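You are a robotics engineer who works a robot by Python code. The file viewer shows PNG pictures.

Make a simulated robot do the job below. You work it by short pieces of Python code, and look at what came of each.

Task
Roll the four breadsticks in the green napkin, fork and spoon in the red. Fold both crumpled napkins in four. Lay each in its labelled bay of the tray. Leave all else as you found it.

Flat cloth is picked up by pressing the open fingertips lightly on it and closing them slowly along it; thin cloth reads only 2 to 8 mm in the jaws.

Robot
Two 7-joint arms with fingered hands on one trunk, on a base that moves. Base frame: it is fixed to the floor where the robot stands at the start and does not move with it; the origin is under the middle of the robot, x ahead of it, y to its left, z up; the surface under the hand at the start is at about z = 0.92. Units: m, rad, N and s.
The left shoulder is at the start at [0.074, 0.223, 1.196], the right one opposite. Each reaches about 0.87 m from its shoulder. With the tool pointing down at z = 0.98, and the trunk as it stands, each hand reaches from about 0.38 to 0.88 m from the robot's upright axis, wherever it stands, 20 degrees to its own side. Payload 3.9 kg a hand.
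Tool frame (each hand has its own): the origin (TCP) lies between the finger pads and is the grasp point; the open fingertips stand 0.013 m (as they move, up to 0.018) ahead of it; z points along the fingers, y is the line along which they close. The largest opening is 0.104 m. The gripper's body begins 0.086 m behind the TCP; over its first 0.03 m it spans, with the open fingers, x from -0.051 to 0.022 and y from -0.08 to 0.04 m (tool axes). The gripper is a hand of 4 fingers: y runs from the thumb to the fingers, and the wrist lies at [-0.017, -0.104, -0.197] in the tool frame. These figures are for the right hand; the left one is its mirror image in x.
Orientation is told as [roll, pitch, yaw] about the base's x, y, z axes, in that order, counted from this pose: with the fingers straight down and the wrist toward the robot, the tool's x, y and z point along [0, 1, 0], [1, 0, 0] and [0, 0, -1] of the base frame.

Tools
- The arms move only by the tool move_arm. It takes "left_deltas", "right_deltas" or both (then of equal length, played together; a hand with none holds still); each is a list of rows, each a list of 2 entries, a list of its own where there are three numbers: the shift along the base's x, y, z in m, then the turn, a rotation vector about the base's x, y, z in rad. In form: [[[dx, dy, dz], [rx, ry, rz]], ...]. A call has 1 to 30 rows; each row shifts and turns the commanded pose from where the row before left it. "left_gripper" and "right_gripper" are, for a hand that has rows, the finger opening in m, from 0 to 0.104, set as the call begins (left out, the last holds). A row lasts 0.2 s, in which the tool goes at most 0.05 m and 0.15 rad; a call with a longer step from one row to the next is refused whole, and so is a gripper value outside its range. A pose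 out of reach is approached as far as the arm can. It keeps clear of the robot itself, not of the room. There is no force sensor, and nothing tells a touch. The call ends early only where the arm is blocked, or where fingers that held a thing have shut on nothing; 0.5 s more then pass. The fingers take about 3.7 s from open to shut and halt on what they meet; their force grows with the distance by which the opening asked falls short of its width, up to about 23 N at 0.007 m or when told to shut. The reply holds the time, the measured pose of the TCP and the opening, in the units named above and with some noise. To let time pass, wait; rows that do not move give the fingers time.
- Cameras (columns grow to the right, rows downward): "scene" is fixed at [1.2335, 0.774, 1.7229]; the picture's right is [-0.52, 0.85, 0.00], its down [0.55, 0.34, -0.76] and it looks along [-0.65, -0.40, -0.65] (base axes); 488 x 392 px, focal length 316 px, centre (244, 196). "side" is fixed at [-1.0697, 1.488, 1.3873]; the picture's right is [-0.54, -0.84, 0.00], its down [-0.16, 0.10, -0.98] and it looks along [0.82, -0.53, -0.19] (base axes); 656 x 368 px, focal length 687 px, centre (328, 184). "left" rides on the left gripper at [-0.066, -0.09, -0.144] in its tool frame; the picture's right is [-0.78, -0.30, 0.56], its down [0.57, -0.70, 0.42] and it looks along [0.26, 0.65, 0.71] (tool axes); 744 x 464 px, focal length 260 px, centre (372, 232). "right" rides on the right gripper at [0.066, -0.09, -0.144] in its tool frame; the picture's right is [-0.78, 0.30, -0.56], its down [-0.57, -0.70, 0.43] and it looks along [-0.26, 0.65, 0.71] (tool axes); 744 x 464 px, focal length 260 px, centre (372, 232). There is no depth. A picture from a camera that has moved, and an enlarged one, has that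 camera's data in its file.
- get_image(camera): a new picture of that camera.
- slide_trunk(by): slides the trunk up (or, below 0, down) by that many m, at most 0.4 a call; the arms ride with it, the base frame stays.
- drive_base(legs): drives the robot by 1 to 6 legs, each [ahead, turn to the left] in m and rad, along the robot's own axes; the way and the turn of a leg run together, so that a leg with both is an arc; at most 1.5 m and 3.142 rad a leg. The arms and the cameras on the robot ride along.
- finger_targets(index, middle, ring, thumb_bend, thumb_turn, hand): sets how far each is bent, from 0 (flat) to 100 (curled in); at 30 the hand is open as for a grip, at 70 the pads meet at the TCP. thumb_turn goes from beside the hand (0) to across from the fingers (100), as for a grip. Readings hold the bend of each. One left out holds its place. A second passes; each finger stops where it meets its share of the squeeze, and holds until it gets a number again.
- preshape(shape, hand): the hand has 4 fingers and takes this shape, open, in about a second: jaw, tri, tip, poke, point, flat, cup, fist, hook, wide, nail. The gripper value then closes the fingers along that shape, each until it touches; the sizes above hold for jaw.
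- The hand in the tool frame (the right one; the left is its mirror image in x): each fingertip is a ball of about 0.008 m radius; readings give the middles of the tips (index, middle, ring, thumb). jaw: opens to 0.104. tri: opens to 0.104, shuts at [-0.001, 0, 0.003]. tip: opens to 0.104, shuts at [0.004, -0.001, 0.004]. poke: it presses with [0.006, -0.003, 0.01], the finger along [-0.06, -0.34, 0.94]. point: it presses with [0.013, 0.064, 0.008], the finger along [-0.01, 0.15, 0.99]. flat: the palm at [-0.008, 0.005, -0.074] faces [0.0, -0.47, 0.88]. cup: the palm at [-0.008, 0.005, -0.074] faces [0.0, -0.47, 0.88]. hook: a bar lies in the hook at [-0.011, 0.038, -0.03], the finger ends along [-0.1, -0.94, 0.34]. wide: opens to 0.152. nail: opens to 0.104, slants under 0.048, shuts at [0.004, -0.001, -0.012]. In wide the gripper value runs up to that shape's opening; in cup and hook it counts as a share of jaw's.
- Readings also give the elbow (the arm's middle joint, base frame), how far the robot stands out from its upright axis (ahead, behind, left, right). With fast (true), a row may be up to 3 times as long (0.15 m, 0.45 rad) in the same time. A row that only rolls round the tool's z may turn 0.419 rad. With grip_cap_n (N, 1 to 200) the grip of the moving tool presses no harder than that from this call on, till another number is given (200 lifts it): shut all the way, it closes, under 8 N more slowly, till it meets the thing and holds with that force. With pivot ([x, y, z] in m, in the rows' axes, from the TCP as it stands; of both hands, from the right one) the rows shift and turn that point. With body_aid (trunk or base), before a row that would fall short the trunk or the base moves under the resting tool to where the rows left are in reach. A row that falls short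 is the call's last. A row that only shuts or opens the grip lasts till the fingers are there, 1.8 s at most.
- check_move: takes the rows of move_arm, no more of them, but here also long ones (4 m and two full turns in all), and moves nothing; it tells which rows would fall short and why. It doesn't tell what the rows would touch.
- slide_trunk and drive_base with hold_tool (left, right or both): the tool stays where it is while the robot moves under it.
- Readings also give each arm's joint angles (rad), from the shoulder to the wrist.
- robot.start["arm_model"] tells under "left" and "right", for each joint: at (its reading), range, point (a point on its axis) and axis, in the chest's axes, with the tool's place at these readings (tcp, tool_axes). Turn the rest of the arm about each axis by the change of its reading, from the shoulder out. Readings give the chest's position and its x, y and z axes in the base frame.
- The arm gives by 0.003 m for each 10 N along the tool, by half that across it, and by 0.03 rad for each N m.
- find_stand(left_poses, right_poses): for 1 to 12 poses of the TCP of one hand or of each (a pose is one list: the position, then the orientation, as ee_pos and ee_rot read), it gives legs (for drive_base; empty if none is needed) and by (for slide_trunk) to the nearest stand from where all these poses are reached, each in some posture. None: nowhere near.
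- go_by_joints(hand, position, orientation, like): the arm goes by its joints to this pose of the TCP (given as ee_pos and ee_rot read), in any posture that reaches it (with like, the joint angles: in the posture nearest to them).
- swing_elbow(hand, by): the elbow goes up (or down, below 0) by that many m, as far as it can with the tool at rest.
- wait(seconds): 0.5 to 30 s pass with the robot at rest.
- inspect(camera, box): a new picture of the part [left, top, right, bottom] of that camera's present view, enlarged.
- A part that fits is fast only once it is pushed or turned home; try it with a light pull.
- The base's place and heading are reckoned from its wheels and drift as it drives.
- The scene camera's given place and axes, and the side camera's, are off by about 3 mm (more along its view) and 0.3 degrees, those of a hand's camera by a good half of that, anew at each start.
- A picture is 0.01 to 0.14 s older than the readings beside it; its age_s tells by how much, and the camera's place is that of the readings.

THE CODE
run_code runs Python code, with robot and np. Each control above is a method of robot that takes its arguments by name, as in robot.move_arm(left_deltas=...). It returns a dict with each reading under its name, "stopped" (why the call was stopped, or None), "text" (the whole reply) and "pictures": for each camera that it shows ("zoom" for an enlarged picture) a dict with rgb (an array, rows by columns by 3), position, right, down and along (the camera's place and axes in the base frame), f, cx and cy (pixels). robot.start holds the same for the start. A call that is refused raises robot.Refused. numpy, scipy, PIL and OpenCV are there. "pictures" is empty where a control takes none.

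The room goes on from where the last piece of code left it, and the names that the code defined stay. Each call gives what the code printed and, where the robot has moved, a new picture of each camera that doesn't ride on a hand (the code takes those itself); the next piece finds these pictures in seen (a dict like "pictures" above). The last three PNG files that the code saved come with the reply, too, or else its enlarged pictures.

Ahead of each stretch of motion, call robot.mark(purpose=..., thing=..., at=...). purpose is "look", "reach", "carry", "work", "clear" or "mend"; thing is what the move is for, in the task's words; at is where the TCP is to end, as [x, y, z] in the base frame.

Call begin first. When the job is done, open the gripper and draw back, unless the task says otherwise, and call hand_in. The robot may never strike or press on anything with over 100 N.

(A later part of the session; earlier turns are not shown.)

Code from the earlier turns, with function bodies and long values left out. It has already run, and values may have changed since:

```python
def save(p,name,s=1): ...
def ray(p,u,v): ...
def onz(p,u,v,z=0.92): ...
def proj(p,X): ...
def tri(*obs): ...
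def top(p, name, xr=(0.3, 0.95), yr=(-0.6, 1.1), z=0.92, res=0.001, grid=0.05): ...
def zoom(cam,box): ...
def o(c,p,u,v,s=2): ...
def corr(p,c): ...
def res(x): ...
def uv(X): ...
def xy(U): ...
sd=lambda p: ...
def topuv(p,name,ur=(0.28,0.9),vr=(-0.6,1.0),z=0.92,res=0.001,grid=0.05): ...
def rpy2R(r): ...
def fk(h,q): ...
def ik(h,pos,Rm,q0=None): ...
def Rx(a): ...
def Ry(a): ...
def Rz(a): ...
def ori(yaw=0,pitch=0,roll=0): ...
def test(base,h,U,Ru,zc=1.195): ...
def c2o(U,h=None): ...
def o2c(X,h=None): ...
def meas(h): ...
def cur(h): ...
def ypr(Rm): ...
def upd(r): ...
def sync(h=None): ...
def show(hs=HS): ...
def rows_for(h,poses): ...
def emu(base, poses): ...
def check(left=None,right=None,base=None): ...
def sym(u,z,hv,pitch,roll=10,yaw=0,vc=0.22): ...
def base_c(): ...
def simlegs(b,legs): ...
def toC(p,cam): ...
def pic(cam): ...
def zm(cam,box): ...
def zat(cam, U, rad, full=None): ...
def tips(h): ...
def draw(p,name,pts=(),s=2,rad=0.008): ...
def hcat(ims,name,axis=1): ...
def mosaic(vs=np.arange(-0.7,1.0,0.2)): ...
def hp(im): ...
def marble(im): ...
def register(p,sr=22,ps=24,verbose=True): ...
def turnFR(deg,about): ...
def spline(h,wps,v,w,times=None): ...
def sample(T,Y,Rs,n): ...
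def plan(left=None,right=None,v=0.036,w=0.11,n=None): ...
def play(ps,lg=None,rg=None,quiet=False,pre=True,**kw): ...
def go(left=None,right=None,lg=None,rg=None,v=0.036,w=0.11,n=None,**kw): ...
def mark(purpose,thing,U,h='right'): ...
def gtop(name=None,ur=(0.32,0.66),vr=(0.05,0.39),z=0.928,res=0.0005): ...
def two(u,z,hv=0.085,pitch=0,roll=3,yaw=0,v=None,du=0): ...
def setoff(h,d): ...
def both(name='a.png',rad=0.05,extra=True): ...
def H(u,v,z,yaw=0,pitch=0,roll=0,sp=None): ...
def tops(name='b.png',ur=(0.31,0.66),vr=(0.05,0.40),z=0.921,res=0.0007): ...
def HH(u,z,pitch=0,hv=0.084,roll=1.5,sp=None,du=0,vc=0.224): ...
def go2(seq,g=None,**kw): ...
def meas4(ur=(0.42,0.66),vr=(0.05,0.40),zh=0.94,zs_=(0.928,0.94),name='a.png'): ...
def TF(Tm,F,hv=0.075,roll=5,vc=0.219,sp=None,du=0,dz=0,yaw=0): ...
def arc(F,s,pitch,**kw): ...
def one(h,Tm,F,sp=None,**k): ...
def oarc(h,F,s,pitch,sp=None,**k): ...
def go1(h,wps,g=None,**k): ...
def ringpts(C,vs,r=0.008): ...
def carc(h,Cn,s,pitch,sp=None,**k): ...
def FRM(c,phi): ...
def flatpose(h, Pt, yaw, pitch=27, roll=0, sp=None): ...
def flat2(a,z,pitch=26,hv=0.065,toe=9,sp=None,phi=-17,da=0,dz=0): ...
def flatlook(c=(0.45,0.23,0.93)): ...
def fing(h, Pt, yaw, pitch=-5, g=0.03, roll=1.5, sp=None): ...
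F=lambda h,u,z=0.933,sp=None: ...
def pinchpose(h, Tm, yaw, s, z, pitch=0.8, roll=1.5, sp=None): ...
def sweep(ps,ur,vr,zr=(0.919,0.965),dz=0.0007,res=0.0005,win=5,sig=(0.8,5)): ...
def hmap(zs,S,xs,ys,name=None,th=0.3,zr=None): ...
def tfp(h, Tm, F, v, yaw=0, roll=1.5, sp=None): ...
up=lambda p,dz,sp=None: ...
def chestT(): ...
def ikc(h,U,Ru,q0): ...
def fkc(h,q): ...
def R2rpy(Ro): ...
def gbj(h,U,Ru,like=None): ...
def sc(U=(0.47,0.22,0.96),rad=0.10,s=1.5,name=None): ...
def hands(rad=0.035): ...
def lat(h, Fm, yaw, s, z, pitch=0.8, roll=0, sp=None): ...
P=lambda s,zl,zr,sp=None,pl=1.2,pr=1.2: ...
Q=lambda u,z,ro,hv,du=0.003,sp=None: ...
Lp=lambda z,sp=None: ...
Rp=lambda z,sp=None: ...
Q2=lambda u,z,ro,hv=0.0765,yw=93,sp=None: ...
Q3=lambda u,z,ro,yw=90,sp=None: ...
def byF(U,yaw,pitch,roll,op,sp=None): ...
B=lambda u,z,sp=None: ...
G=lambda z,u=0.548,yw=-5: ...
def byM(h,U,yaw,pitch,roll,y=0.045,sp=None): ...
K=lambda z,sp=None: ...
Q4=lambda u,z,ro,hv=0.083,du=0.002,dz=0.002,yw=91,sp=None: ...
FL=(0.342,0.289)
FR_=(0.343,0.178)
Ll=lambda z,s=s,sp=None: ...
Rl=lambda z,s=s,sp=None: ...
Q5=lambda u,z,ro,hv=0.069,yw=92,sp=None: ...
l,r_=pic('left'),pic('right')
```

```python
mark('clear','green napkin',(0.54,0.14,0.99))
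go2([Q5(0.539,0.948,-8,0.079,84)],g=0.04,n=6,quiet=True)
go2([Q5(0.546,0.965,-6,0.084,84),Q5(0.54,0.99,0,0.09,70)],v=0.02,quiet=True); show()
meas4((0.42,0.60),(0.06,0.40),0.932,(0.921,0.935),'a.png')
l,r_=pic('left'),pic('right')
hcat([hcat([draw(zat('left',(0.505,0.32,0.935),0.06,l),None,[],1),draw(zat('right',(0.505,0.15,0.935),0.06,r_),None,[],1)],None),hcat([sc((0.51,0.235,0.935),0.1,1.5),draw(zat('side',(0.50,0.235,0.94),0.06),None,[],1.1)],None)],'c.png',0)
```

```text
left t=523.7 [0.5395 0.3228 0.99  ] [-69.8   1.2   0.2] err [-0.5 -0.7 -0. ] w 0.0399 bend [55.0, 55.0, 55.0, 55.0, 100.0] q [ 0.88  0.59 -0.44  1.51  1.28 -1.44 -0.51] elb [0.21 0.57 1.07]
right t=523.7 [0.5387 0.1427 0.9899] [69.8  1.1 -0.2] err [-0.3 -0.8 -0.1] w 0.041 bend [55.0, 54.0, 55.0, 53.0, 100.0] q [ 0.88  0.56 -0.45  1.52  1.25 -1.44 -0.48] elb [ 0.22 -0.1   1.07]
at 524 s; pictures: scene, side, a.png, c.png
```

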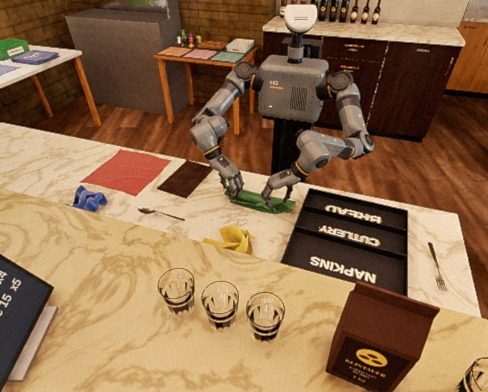

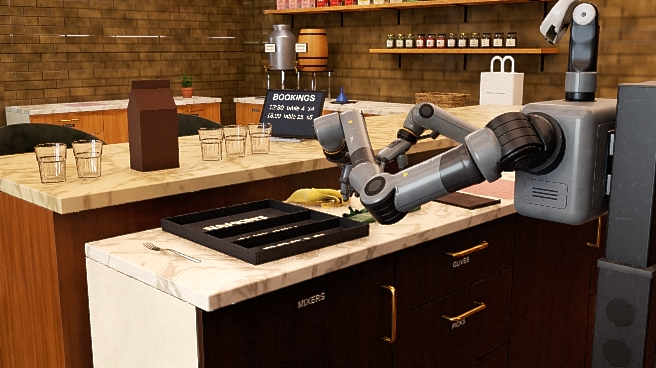

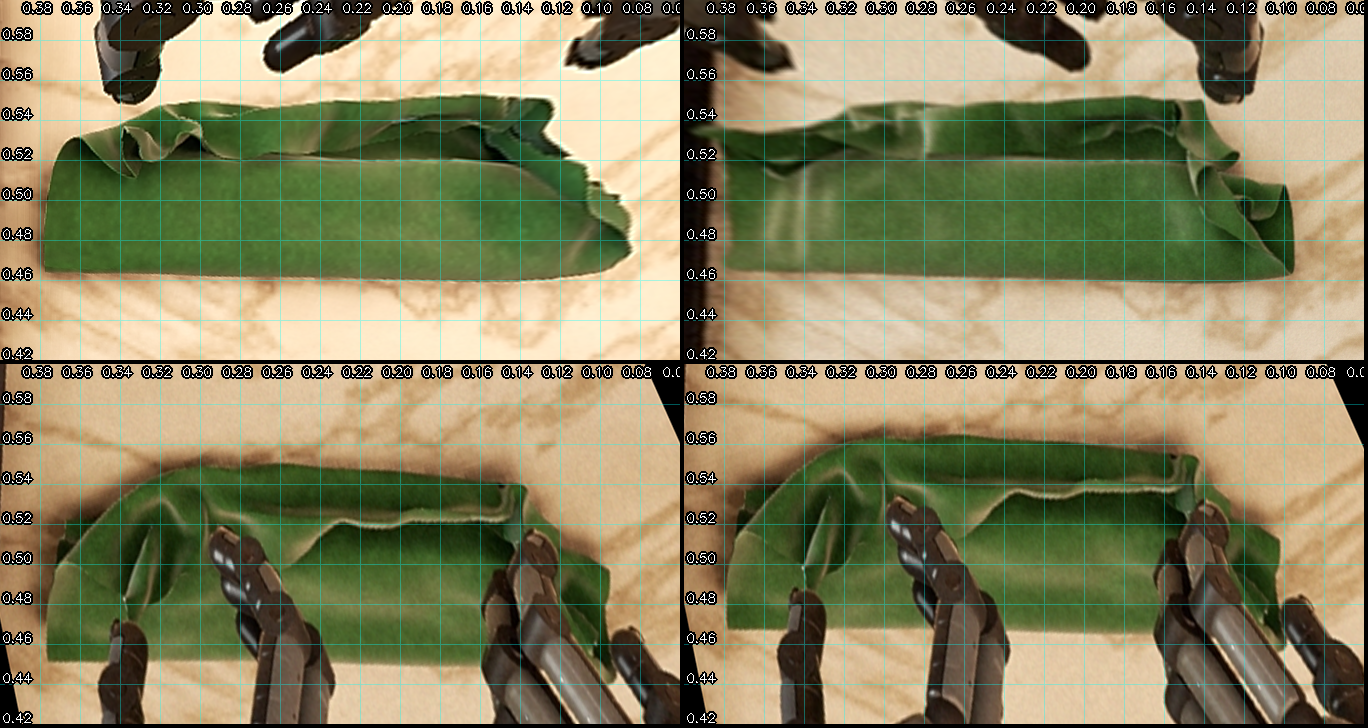

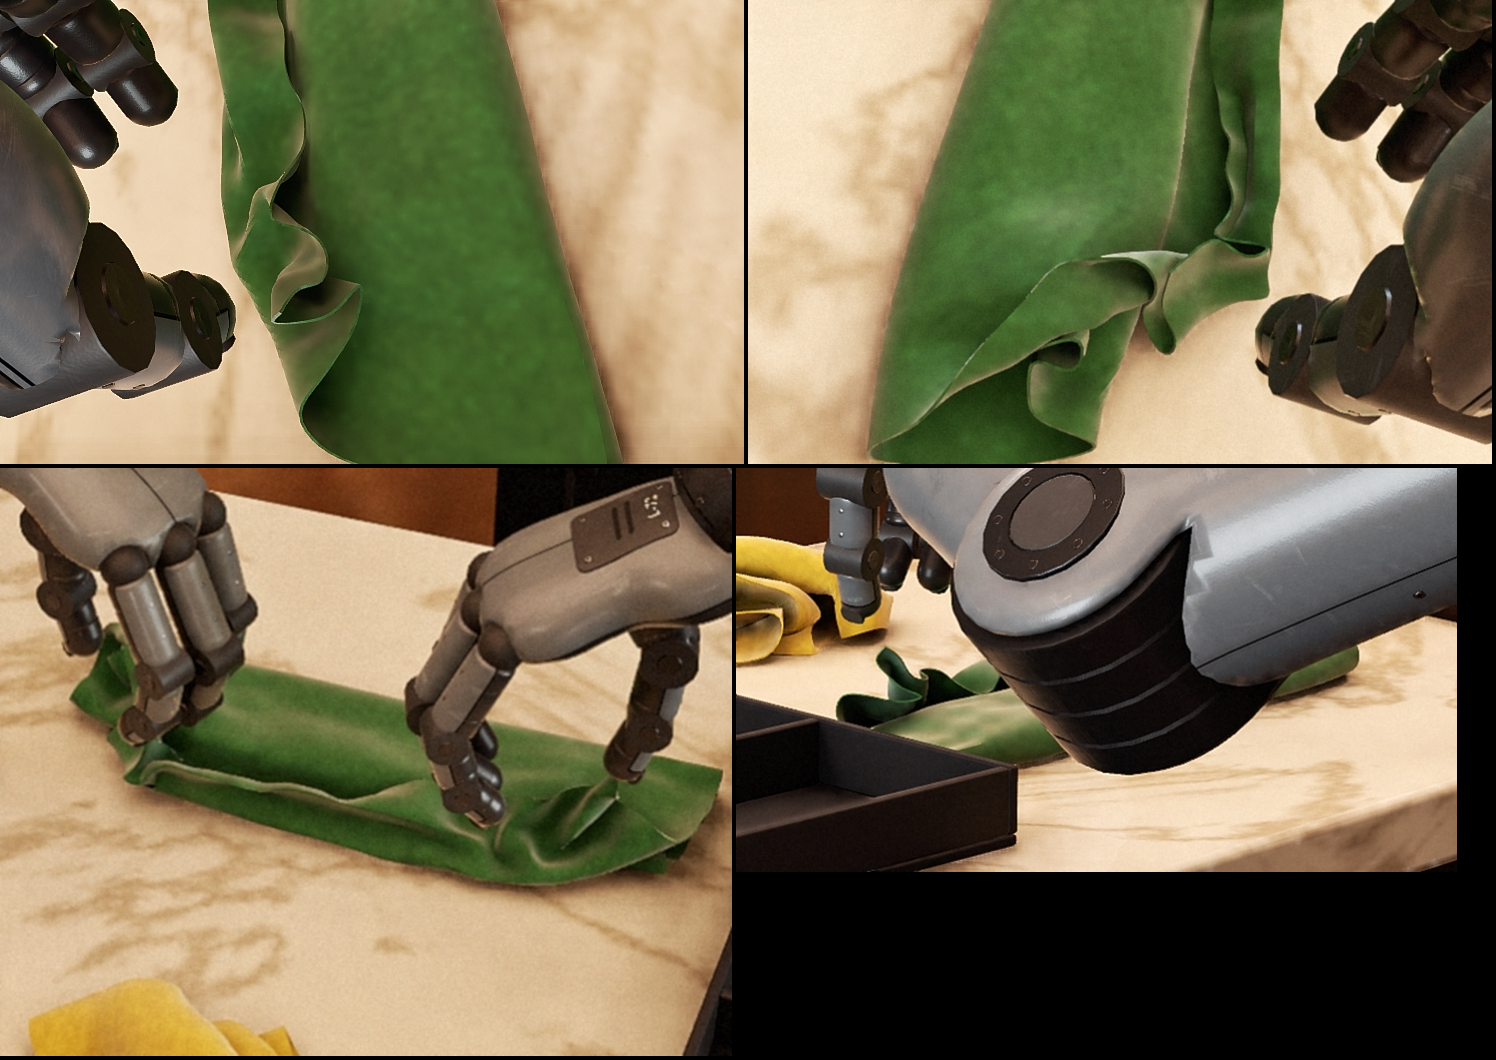

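```python
mark('reach','green roll',(0.489,0.21,0.932),'left')
op=0.067
F=lambda u,z,sp=None:byF((u,0.208,z),-1,1,-1.0,op,sp)
go([H(0.51,0.28,0.995,-35,1,0),H(0.478,0.215,0.985,-5,1,-1),F(0.512,0.958)],[H(0.52,0.09,1.01,65,1,0),H(0.47,0.02,1.01,55,4,0),H(0.45,0.0,1.0,50,8,0)],lg=op,quiet=True)
go1('left',[F(0.519,0.948),F(0.528,0.939),F(0.531,0.9272)],v=0.006,quiet=True); show(['left']); print(tips('left').round(4))
l,r_=pic('left'),pic('right')
hcat([hcat([draw(zat('left',(0.495,0.19,0.935),0.06,l),None,[],1),draw(zat('right',(0.49,0.19,0.935),0.06,r_),None,[],1)],None),hcat([sc((0.51,0.22,0.935),0.1,1.5),draw(zat('side',(0.50,0.235,0.94),0.06),None,[],1.1)],None)],'c.png',0)
```

```text
left t=529.5 [0.4887 0.2085 0.9301] [-1.1  1.3 -1. ] err [-0.8 -0.3 -0.1] w 0.065 bend [44.0, 44.0, 44.0, 46.0, 99.0] q [ 0.74  0.32 -0.83  1.75  0.22 -1.56  1.04] elb [0.19 0.5  1.  ]
[[0.5298 0.1968 0.9269]
 [0.5296 0.2178 0.9273]
 [0.53   0.2406 0.9303]
 [0.447  0.2077 0.9261]]
at 530 s; pictures: scene, side, c.png
```

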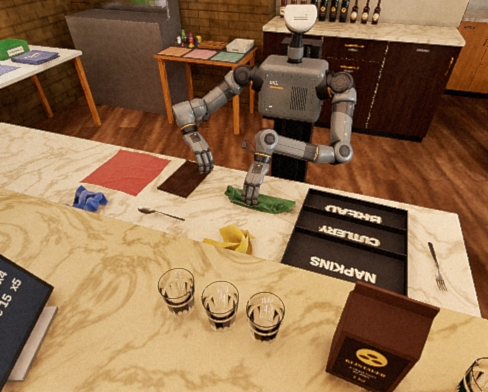

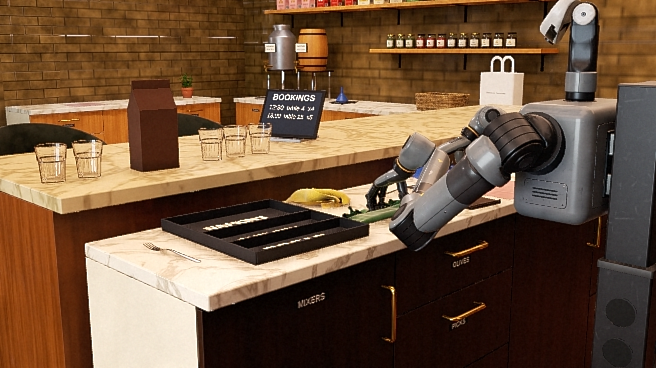

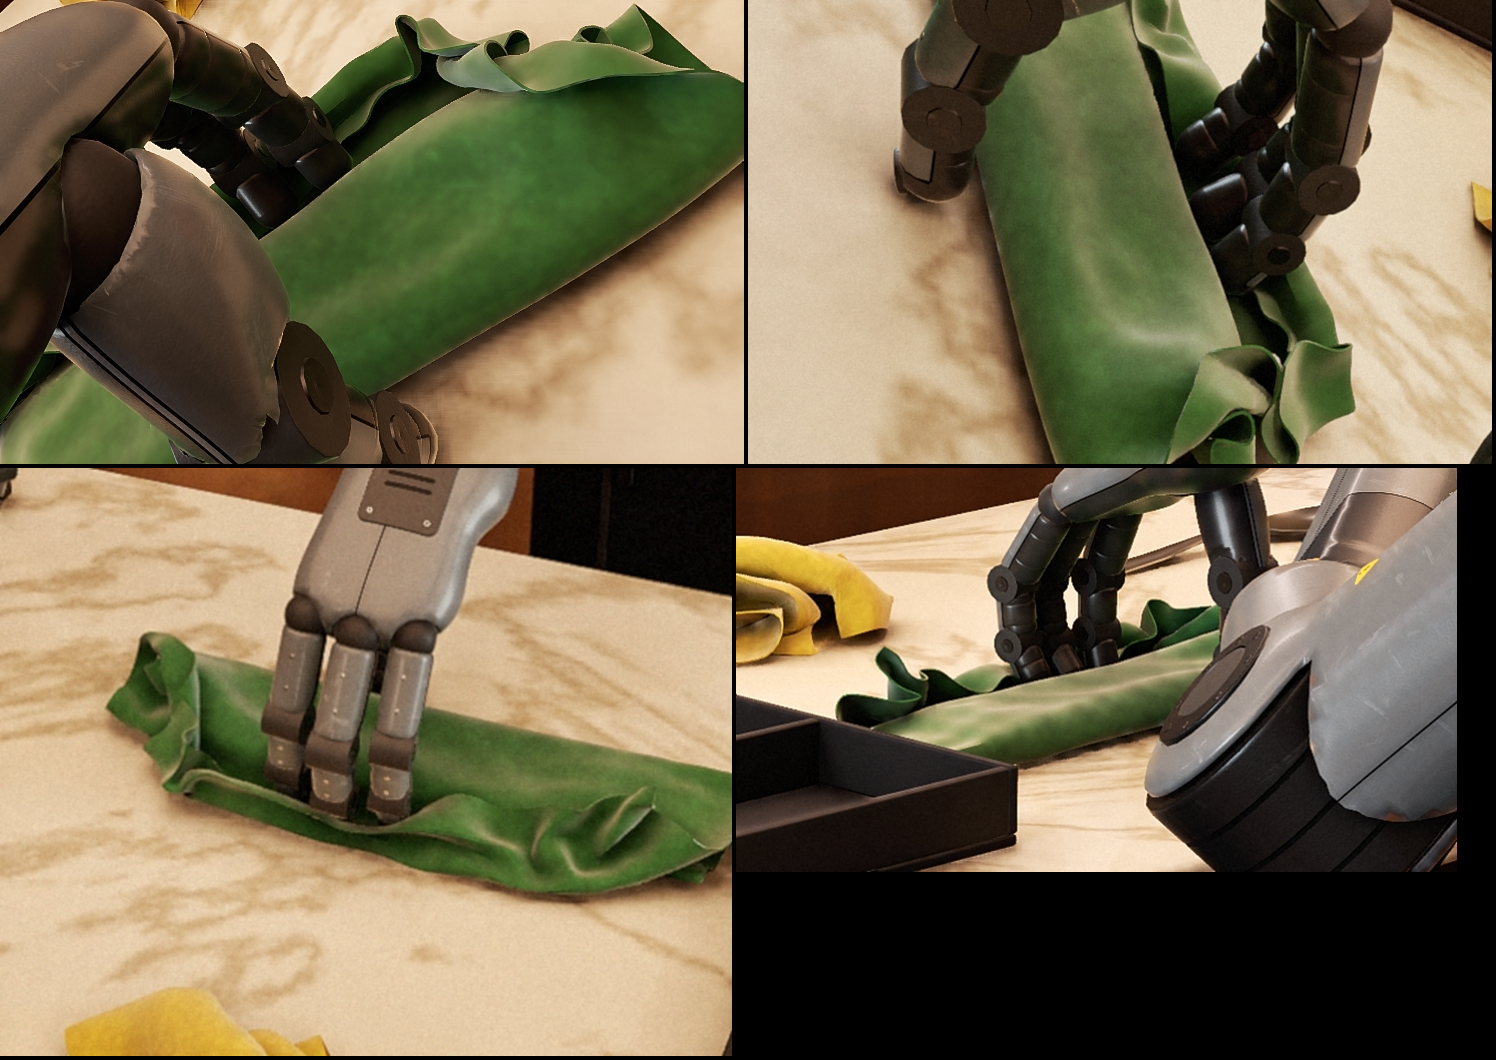

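```python
p=cur('left'); 
go1('left',[up(p,-0.0007)],g=0.0,n=8,grip_cap_n=5,quiet=True); show(['left']); print(tips('left').round(4))
l,r_=pic('left'),pic('right')
hcat([hcat([draw(zat('left',(0.495,0.19,0.935),0.06,l),None,[],1),draw(zat('right',(0.49,0.19,0.935),0.06,r_),None,[],1)],None),hcat([sc((0.51,0.22,0.935),0.1,1.5),draw(zat('side',(0.50,0.235,0.94),0.06),None,[],1.1)],None)],'c.png',0)
```

```text
left t=532.7 [0.4886 0.2093 0.9304] [-1.1  1.3 -0.9] err [-0.9  0.5  0.9] w 0.0429 bend [55.0, 56.0, 58.0, 52.0, 100.0] q [ 0.74  0.32 -0.83  1.75  0.22 -1.56  1.04] elb [0.19 0.5  1.  ]
[[0.5148 0.1992 0.9271]
 [0.5134 0.2197 0.9272]
 [0.5123 0.2398 0.9291]
 [0.4532 0.2095 0.9266]]
at 533 s; pictures: scene, side, c.png
```

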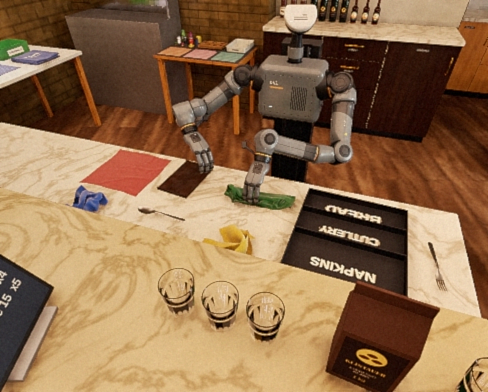

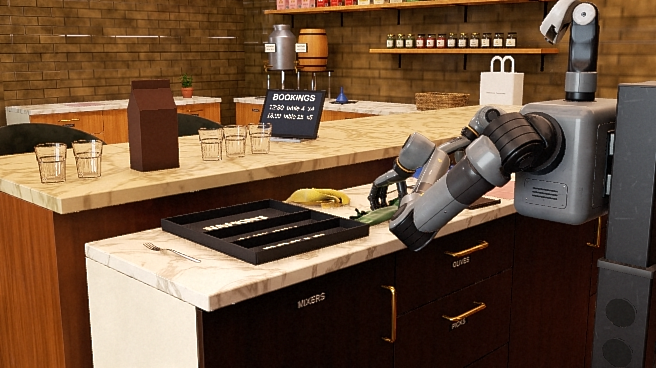

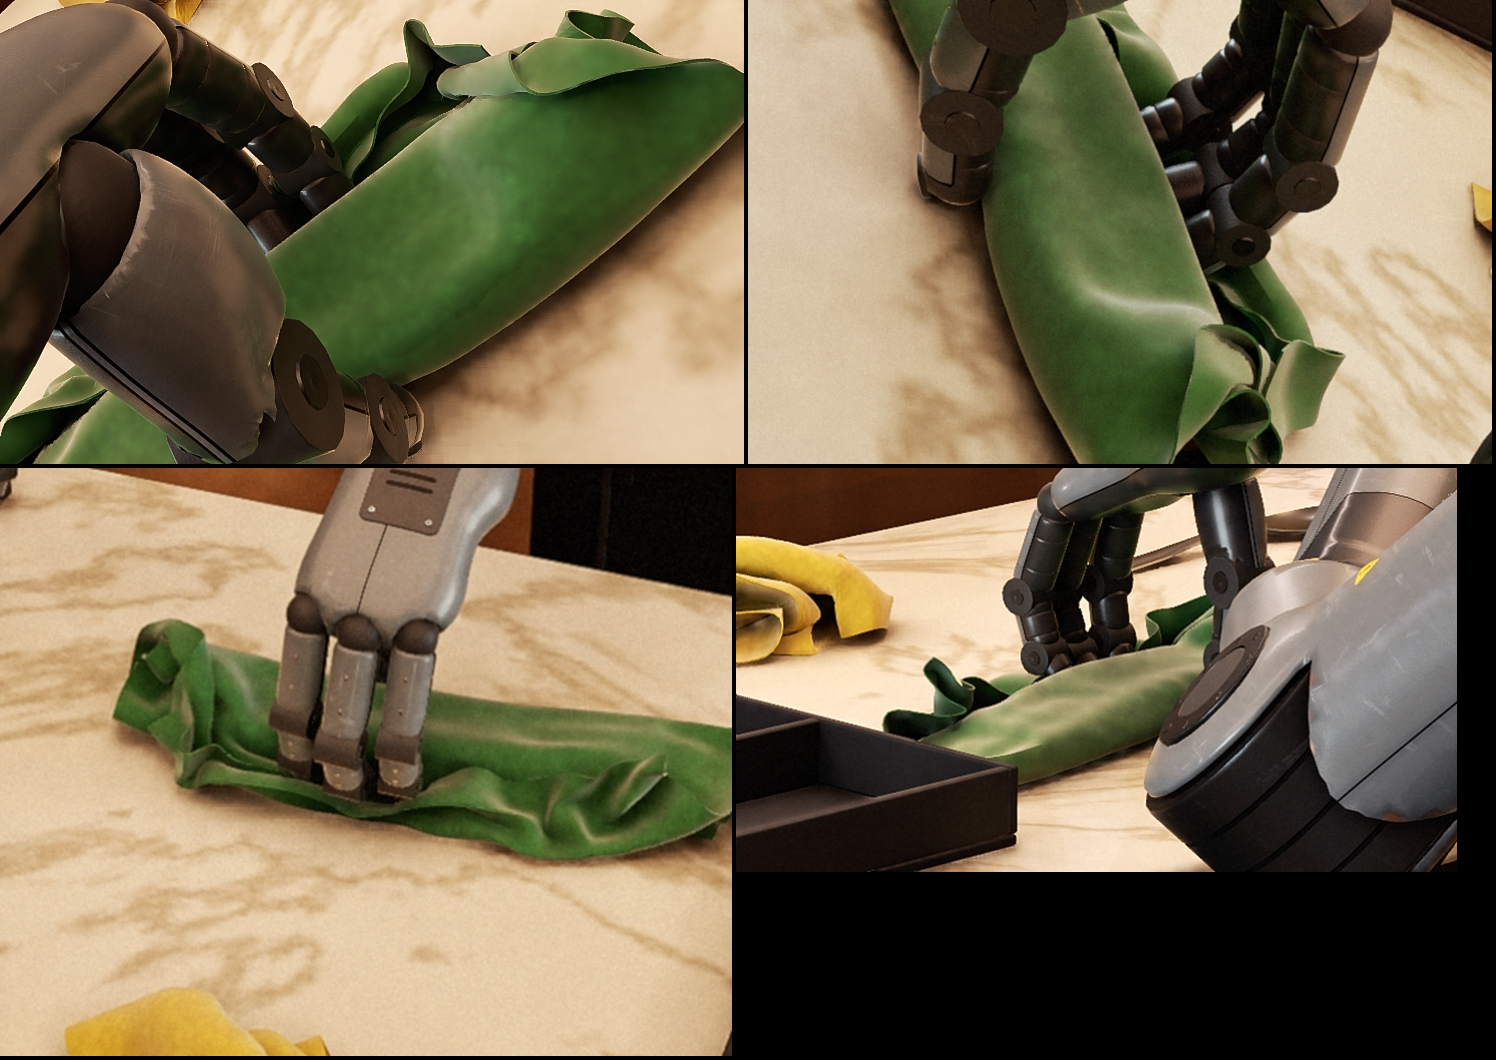

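```python
mark('carry','green roll',(0.47,0.54,0.94),'left')
p=cur('left'); print(p[0])
go1('left',[up(p,0.014)],v=0.003,quiet=True); show(['left']); print(tips('left').round(4))
l,r_=pic('left'),pic('right')
hcat([hcat([draw(zat('left',(0.495,0.19,0.945),0.06,l),None,[],1),draw(zat('right',(0.49,0.19,0.94),0.06,r_),None,[],1)],None),hcat([sc((0.50,0.23,0.94),0.1,1.5),draw(zat('side',(0.49,0.235,0.94),0.06),None,[],1.1)],None)],'c.png',0)
```

```text
[0.4894 0.2088 0.9295]
left t=534.5 [0.4895 0.2085 0.9424] [-1.1  1.2 -0.9] err [ 0.  -0.3 -1.1] w 0.0428 bend [55.0, 56.0, 58.0, 52.0, 100.0] q [ 0.76  0.33 -0.83  1.76  0.25 -1.59  1.04] elb [0.19 0.5  1.01]
[[0.5158 0.1984 0.939 ]
 [0.5144 0.2189 0.9391]
 [0.5143 0.2401 0.941 ]
 [0.4542 0.2086 0.9387]]
at 535 s; pictures: scene, side, c.png
```

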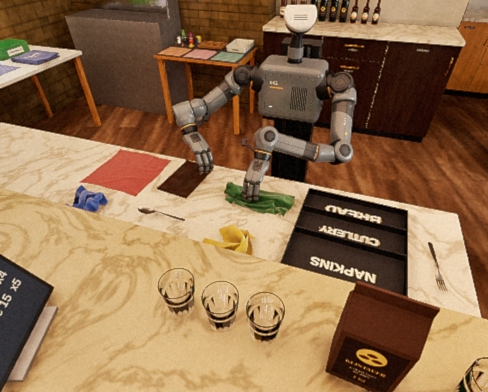

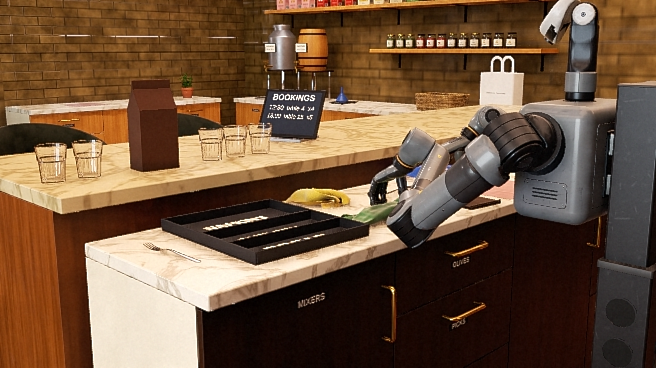

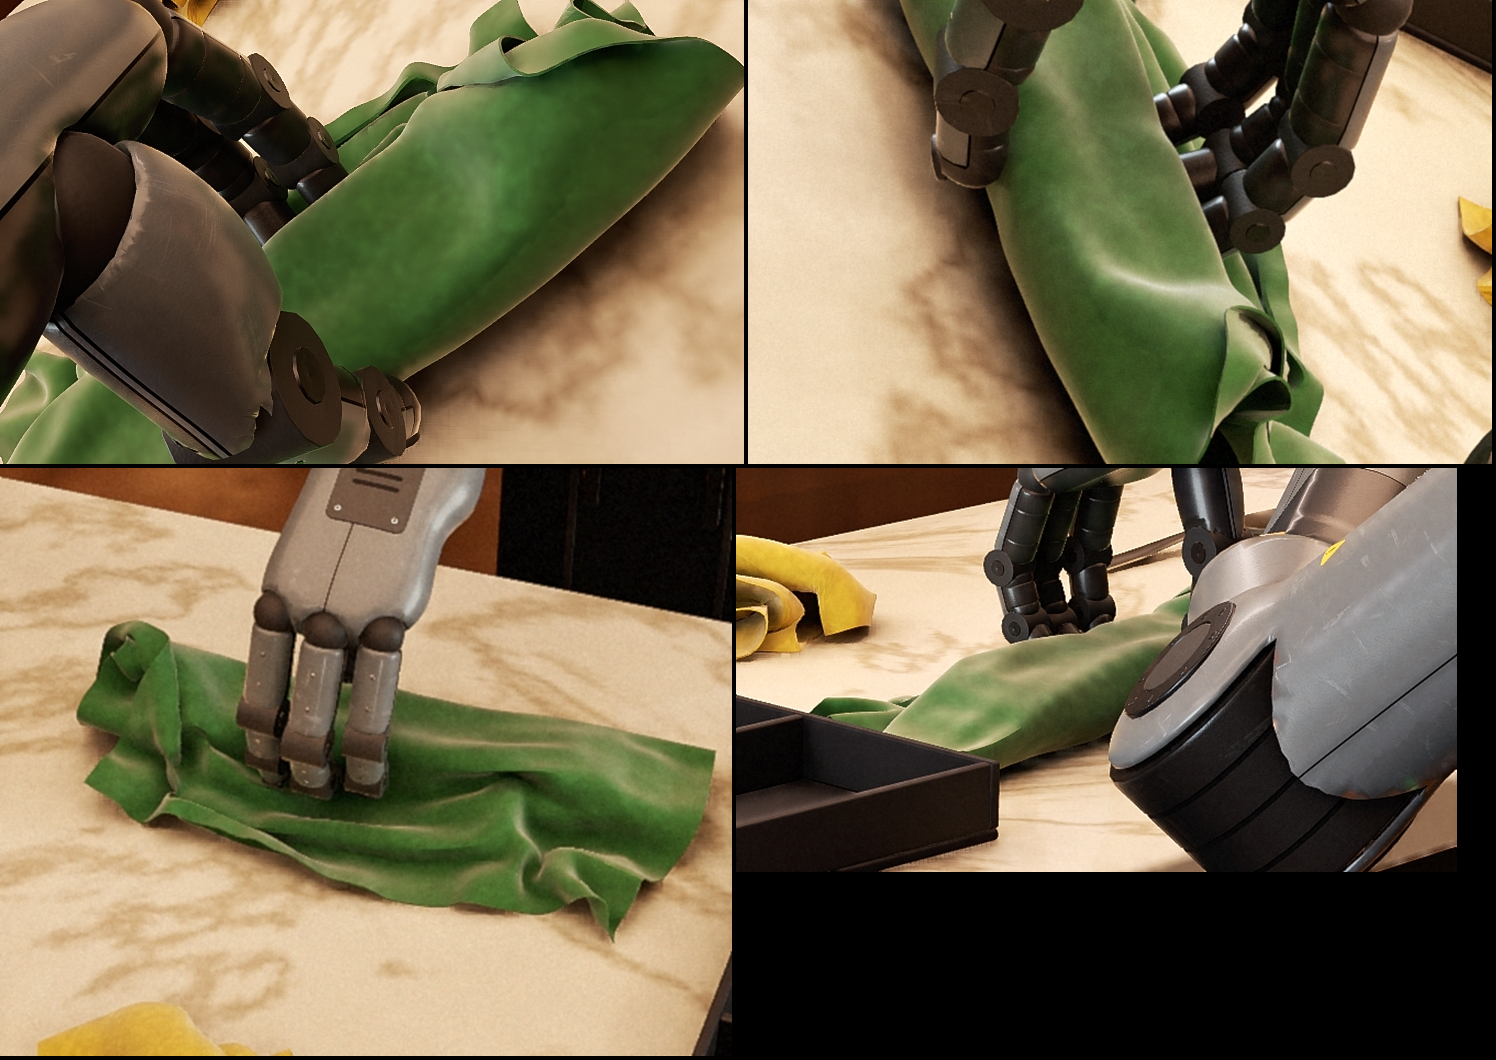

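```python
go1('left',[H(0.487,0.21,0.975,-2,1,-1),H(0.475,0.225,1.012,-3,1,-1)],v=0.009,quiet=True); show(['left'])
l,r_=pic('left'),pic('right')
hcat([hcat([draw(zat('left',(0.48,0.19,1.0),0.08,l),None,[],1),draw(zat('right',(0.48,0.2,0.99),0.08,r_),None,[],1)],None),hcat([sc((0.48,0.245,0.99),0.11,1.5),draw(zat('side',(0.48,0.25,0.99),0.07),None,[],1.1)],None)],'c.png',0)
```

```text
left t=540.4 [0.4748 0.2248 1.0111] [-3.   1.3 -0.9] err [-0.2 -0.2 -0.9] w 0.0426 bend [55.0, 56.0, 58.0, 52.0, 100.0] q [ 0.81  0.36 -0.72  1.9   0.33 -1.74  0.97] elb [0.2  0.5  1.03]
at 541 s; pictures: scene, side, c.png
```

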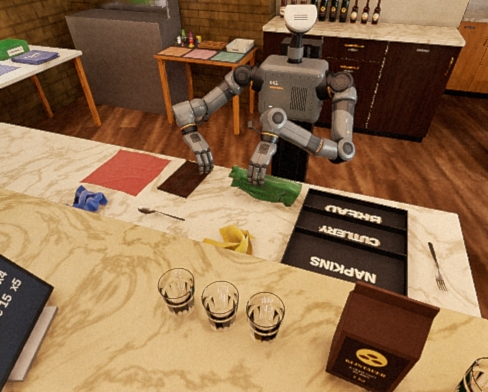

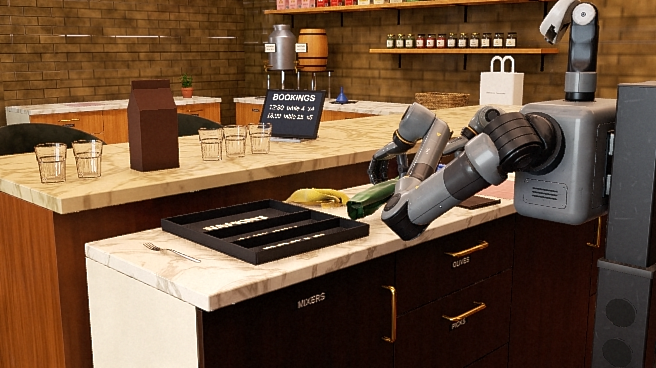

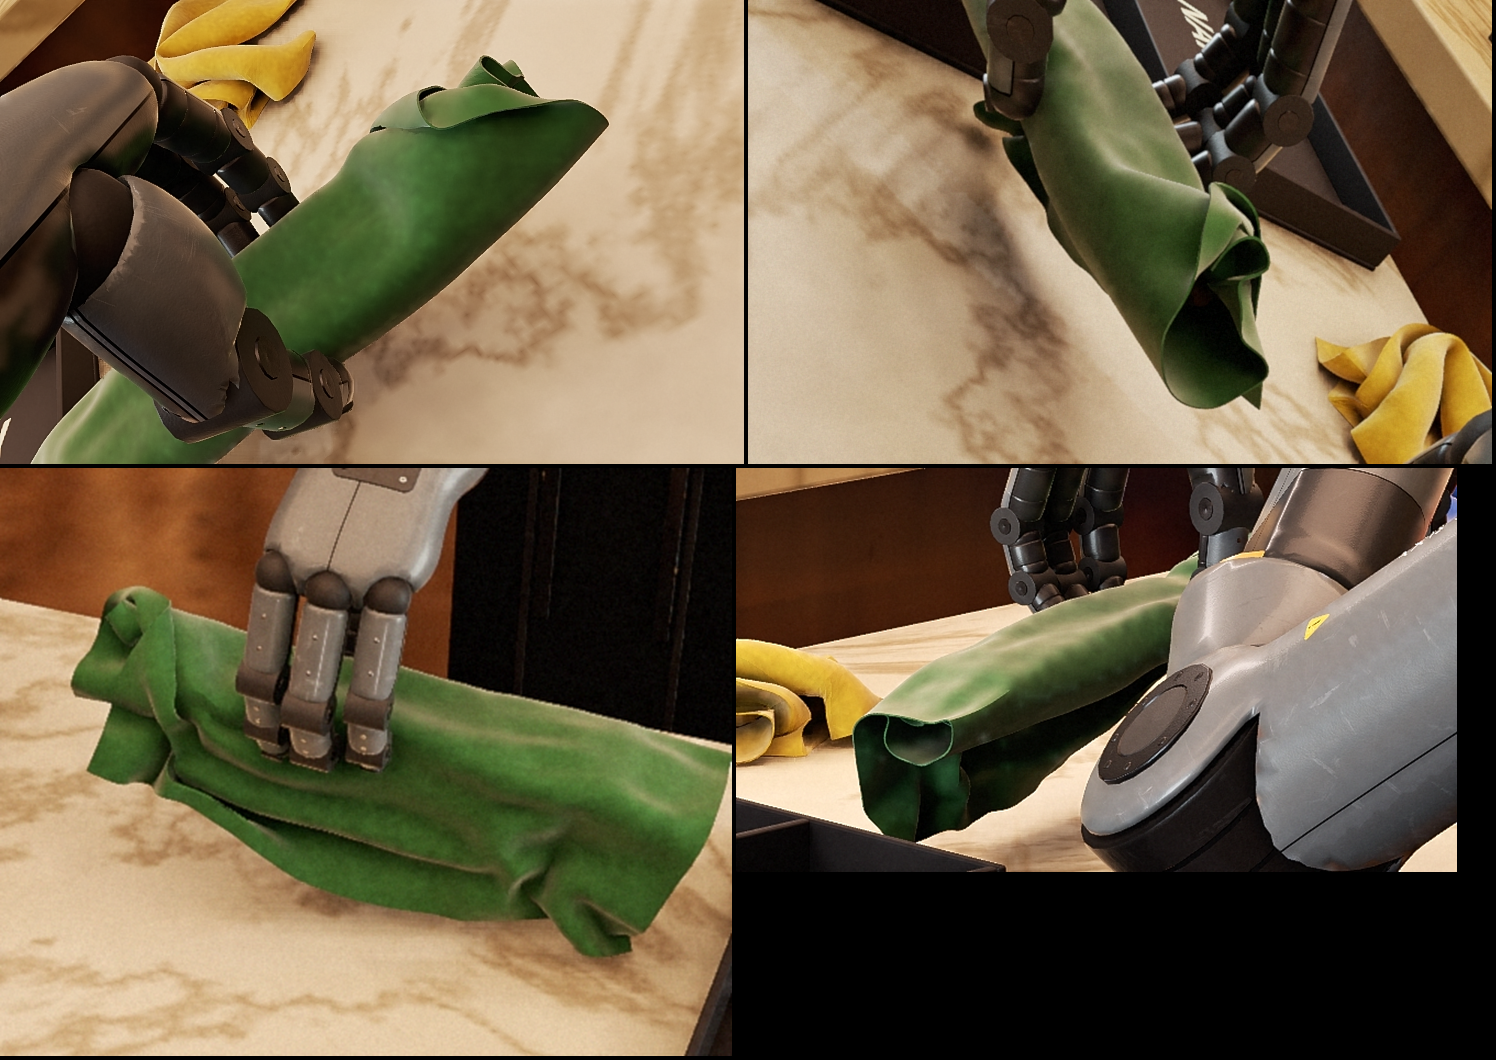

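```python
zs=zat('scene',(0.48,0.245,0.99),0.125); zd=zat('side',(0.48,0.25,0.99),0.07); l=pic('left'); r_=pic('right')
hcat([draw(zs,None,[],1.5),draw(zd,None,[],1.1)],'a.png')
zt=zat('scene',(0.55,0.58,0.94),0.2)
hcat([top(zt,None,(0.36,0.66),(0.36,0.80),0.9495,0.0006,0.02),top(zt,None,(0.36,0.66),(0.36,0.80),0.925,0.0006,0.02)],'b.png')
```

```text
at 542 s; pictures: a.png, b.png
```

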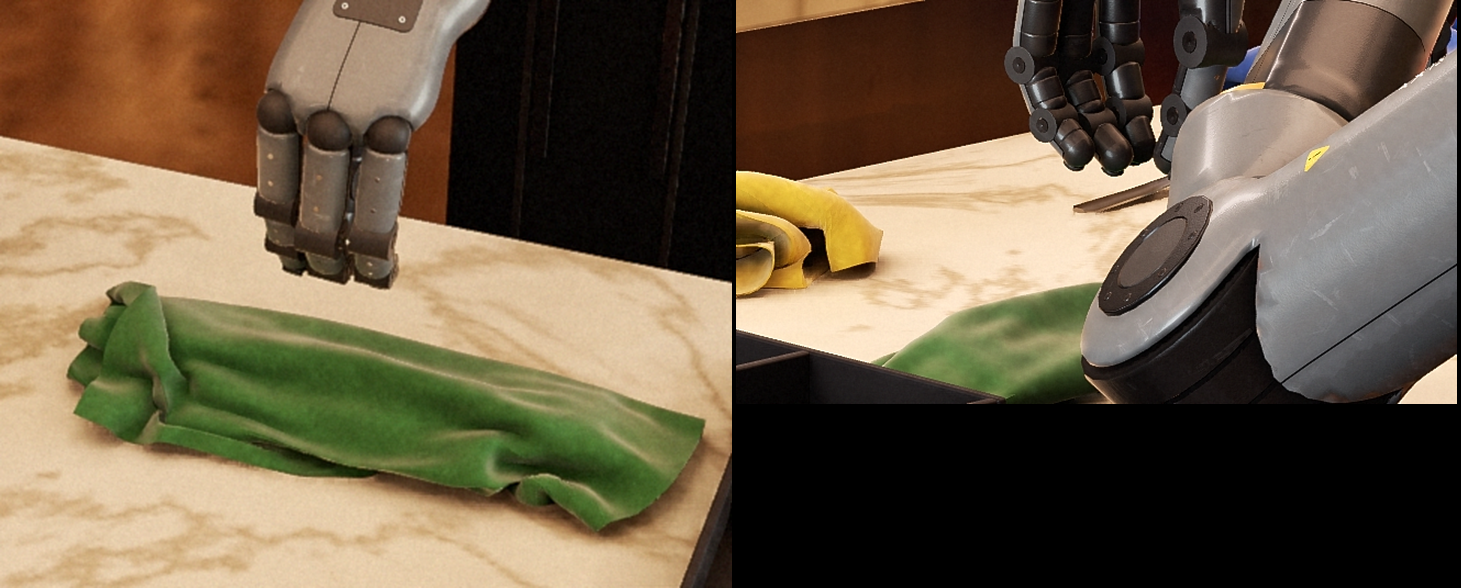

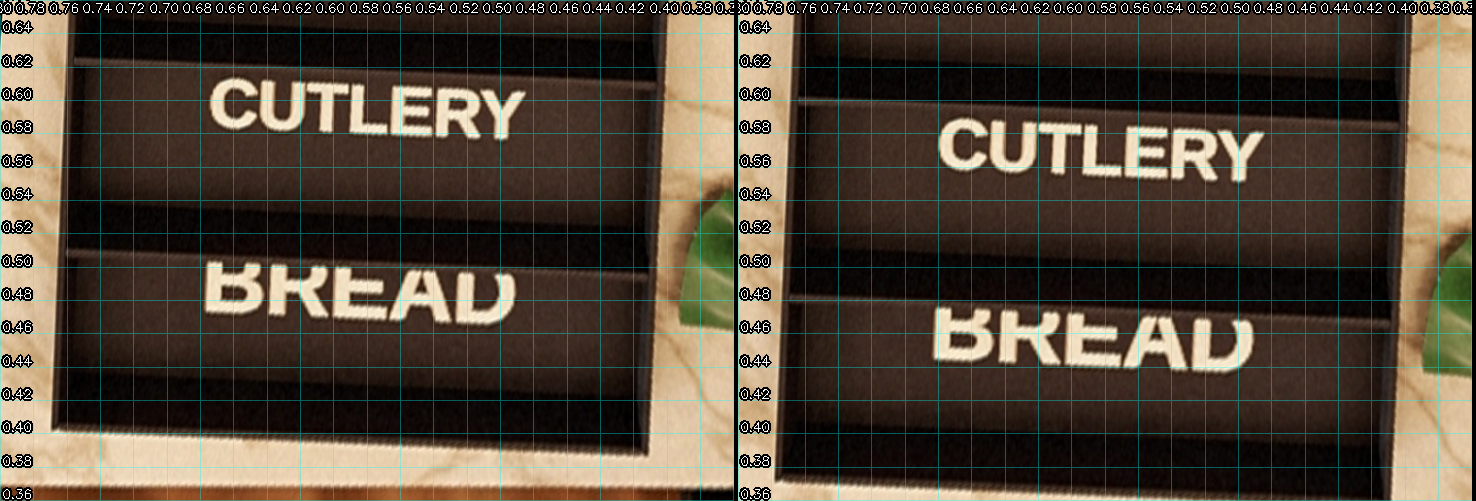

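```python
r=upd(robot.wait(seconds=0.5)); show(['left'])
meas4((0.40,0.58),(0.06,0.42),0.932,(0.921,0.935),'a.png')
l,r_=pic('left'),pic('right')
hcat([hcat([draw(zat('left',(0.48,0.2,0.935),0.09,l),None,[],1),draw(zat('right',(0.48,0.2,0.935),0.07,r_),None,[],1)],None),hcat([sc((0.49,0.24,0.935),0.11,1.5),draw(zat('side',(0.48,0.27,0.94),0.06),None,[],1.1)],None)],'c.png',0)
```

```text
left t=542.8 [0.4746 0.2247 1.0112] [-3.1  1.2 -0.9] err [-0.4 -0.3 -0.8] w 0.0 bend [71.0, 71.0, 71.0, 70.0, 100.0] q [ 0.81  0.36 -0.72  1.9   0.33 -1.74  0.97] elb [0.2  0.5  1.03]
at 543 s; pictures: scene, side, a.png, c.png
```

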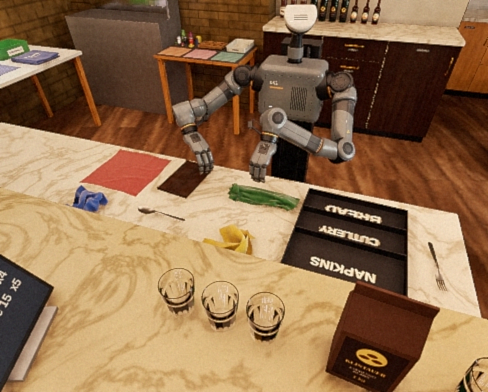

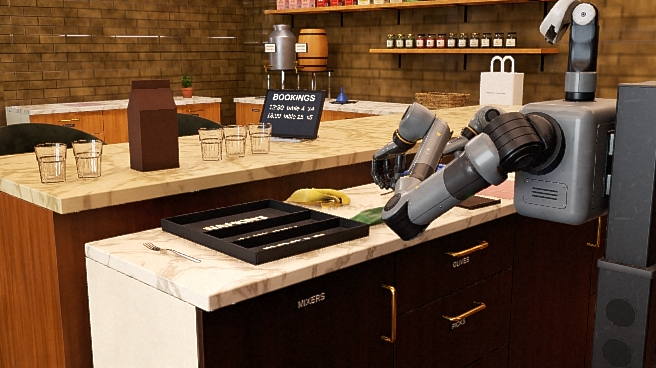

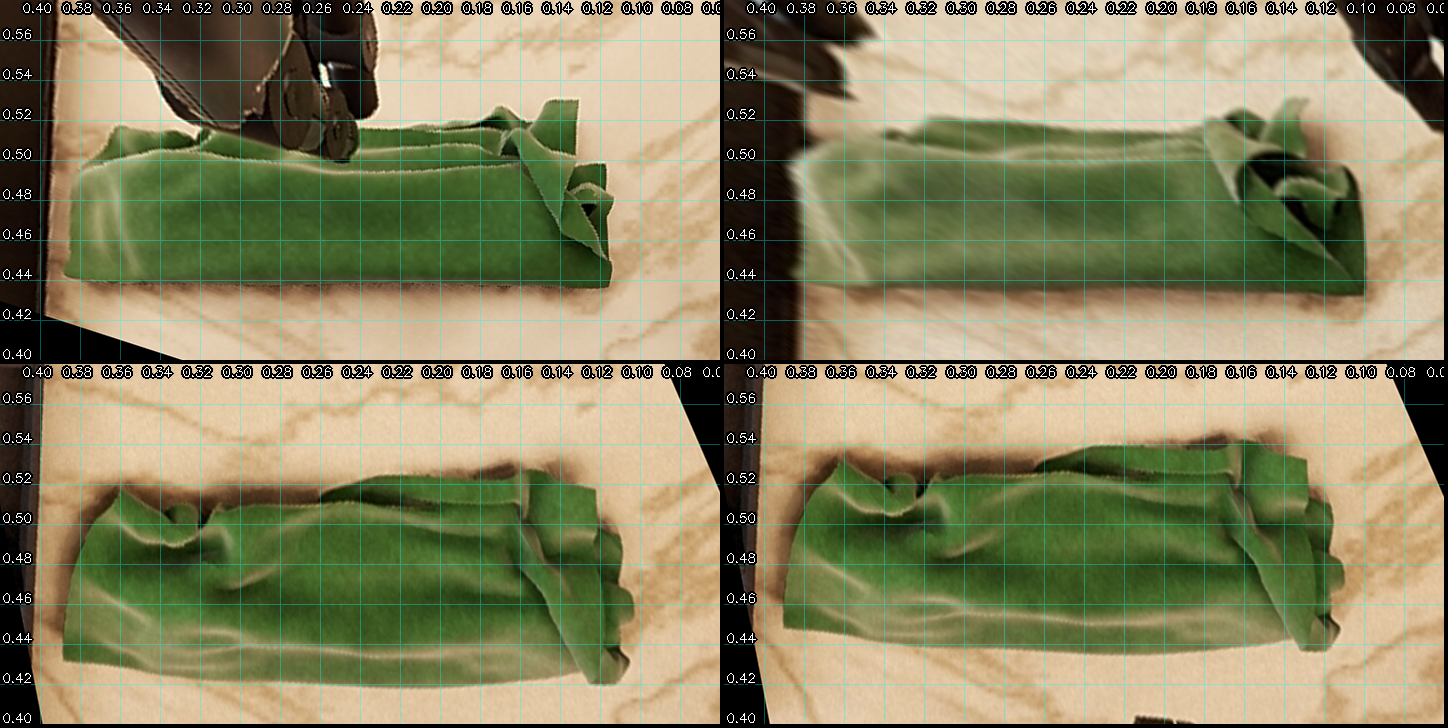

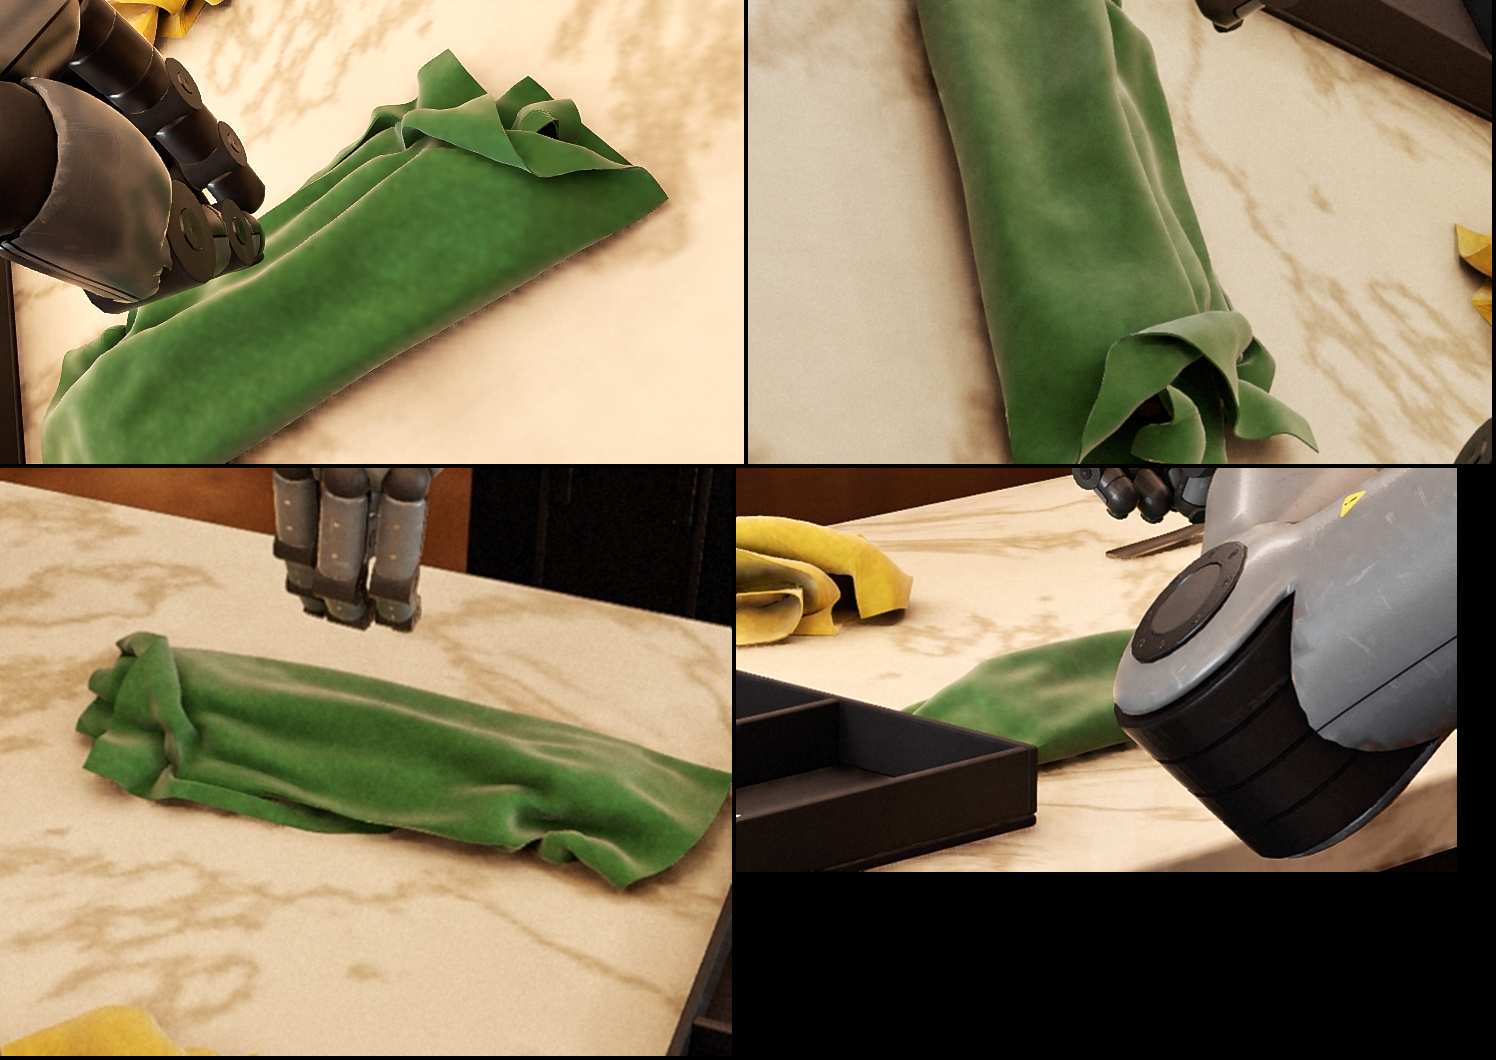

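```python
mark('mend','green roll',(0.462,0.243,0.931),'left')
op=0.062
F=lambda u,z,sp=None:byF((u,0.243,z),0,2,-1.0,op,sp)
go1('left',[F(0.497,0.985)],g=op,n=10,quiet=True,grip_cap_n=20)
go1('left',[F(0.494,0.955),F(0.499,0.94),F(0.501,0.9268)],v=0.009,quiet=True); show(['left']); print(tips('left').round(4))
l,r_=pic('left'),pic('right')
hcat([hcat([draw(zat('left',(0.47,0.22,0.935),0.06,l),None,[],1),draw(zat('right',(0.465,0.22,0.935),0.06,r_),None,[],1)],None),hcat([sc((0.48,0.245,0.935),0.1,1.5),draw(zat('side',(0.47,0.25,0.94),0.06),None,[],1.1)],None)],'c.png',0)
```

```text
left t=547.1 [0.4611 0.2432 0.9304] [ 0.1  2.  -0.7] err [-0.8  0.2  1.3] w 0.0602 bend [46.0, 46.0, 46.0, 48.0, 100.0] q [ 0.64  0.42 -0.82  1.92  0.2  -1.61  1.05] elb [0.17 0.53 0.99]
[[0.5001 0.2334 0.928 ]
 [0.5007 0.2546 0.9279]
 [0.5002 0.2761 0.9318]
 [0.4209 0.243  0.9261]]
at 547 s; pictures: scene, side, c.png
```

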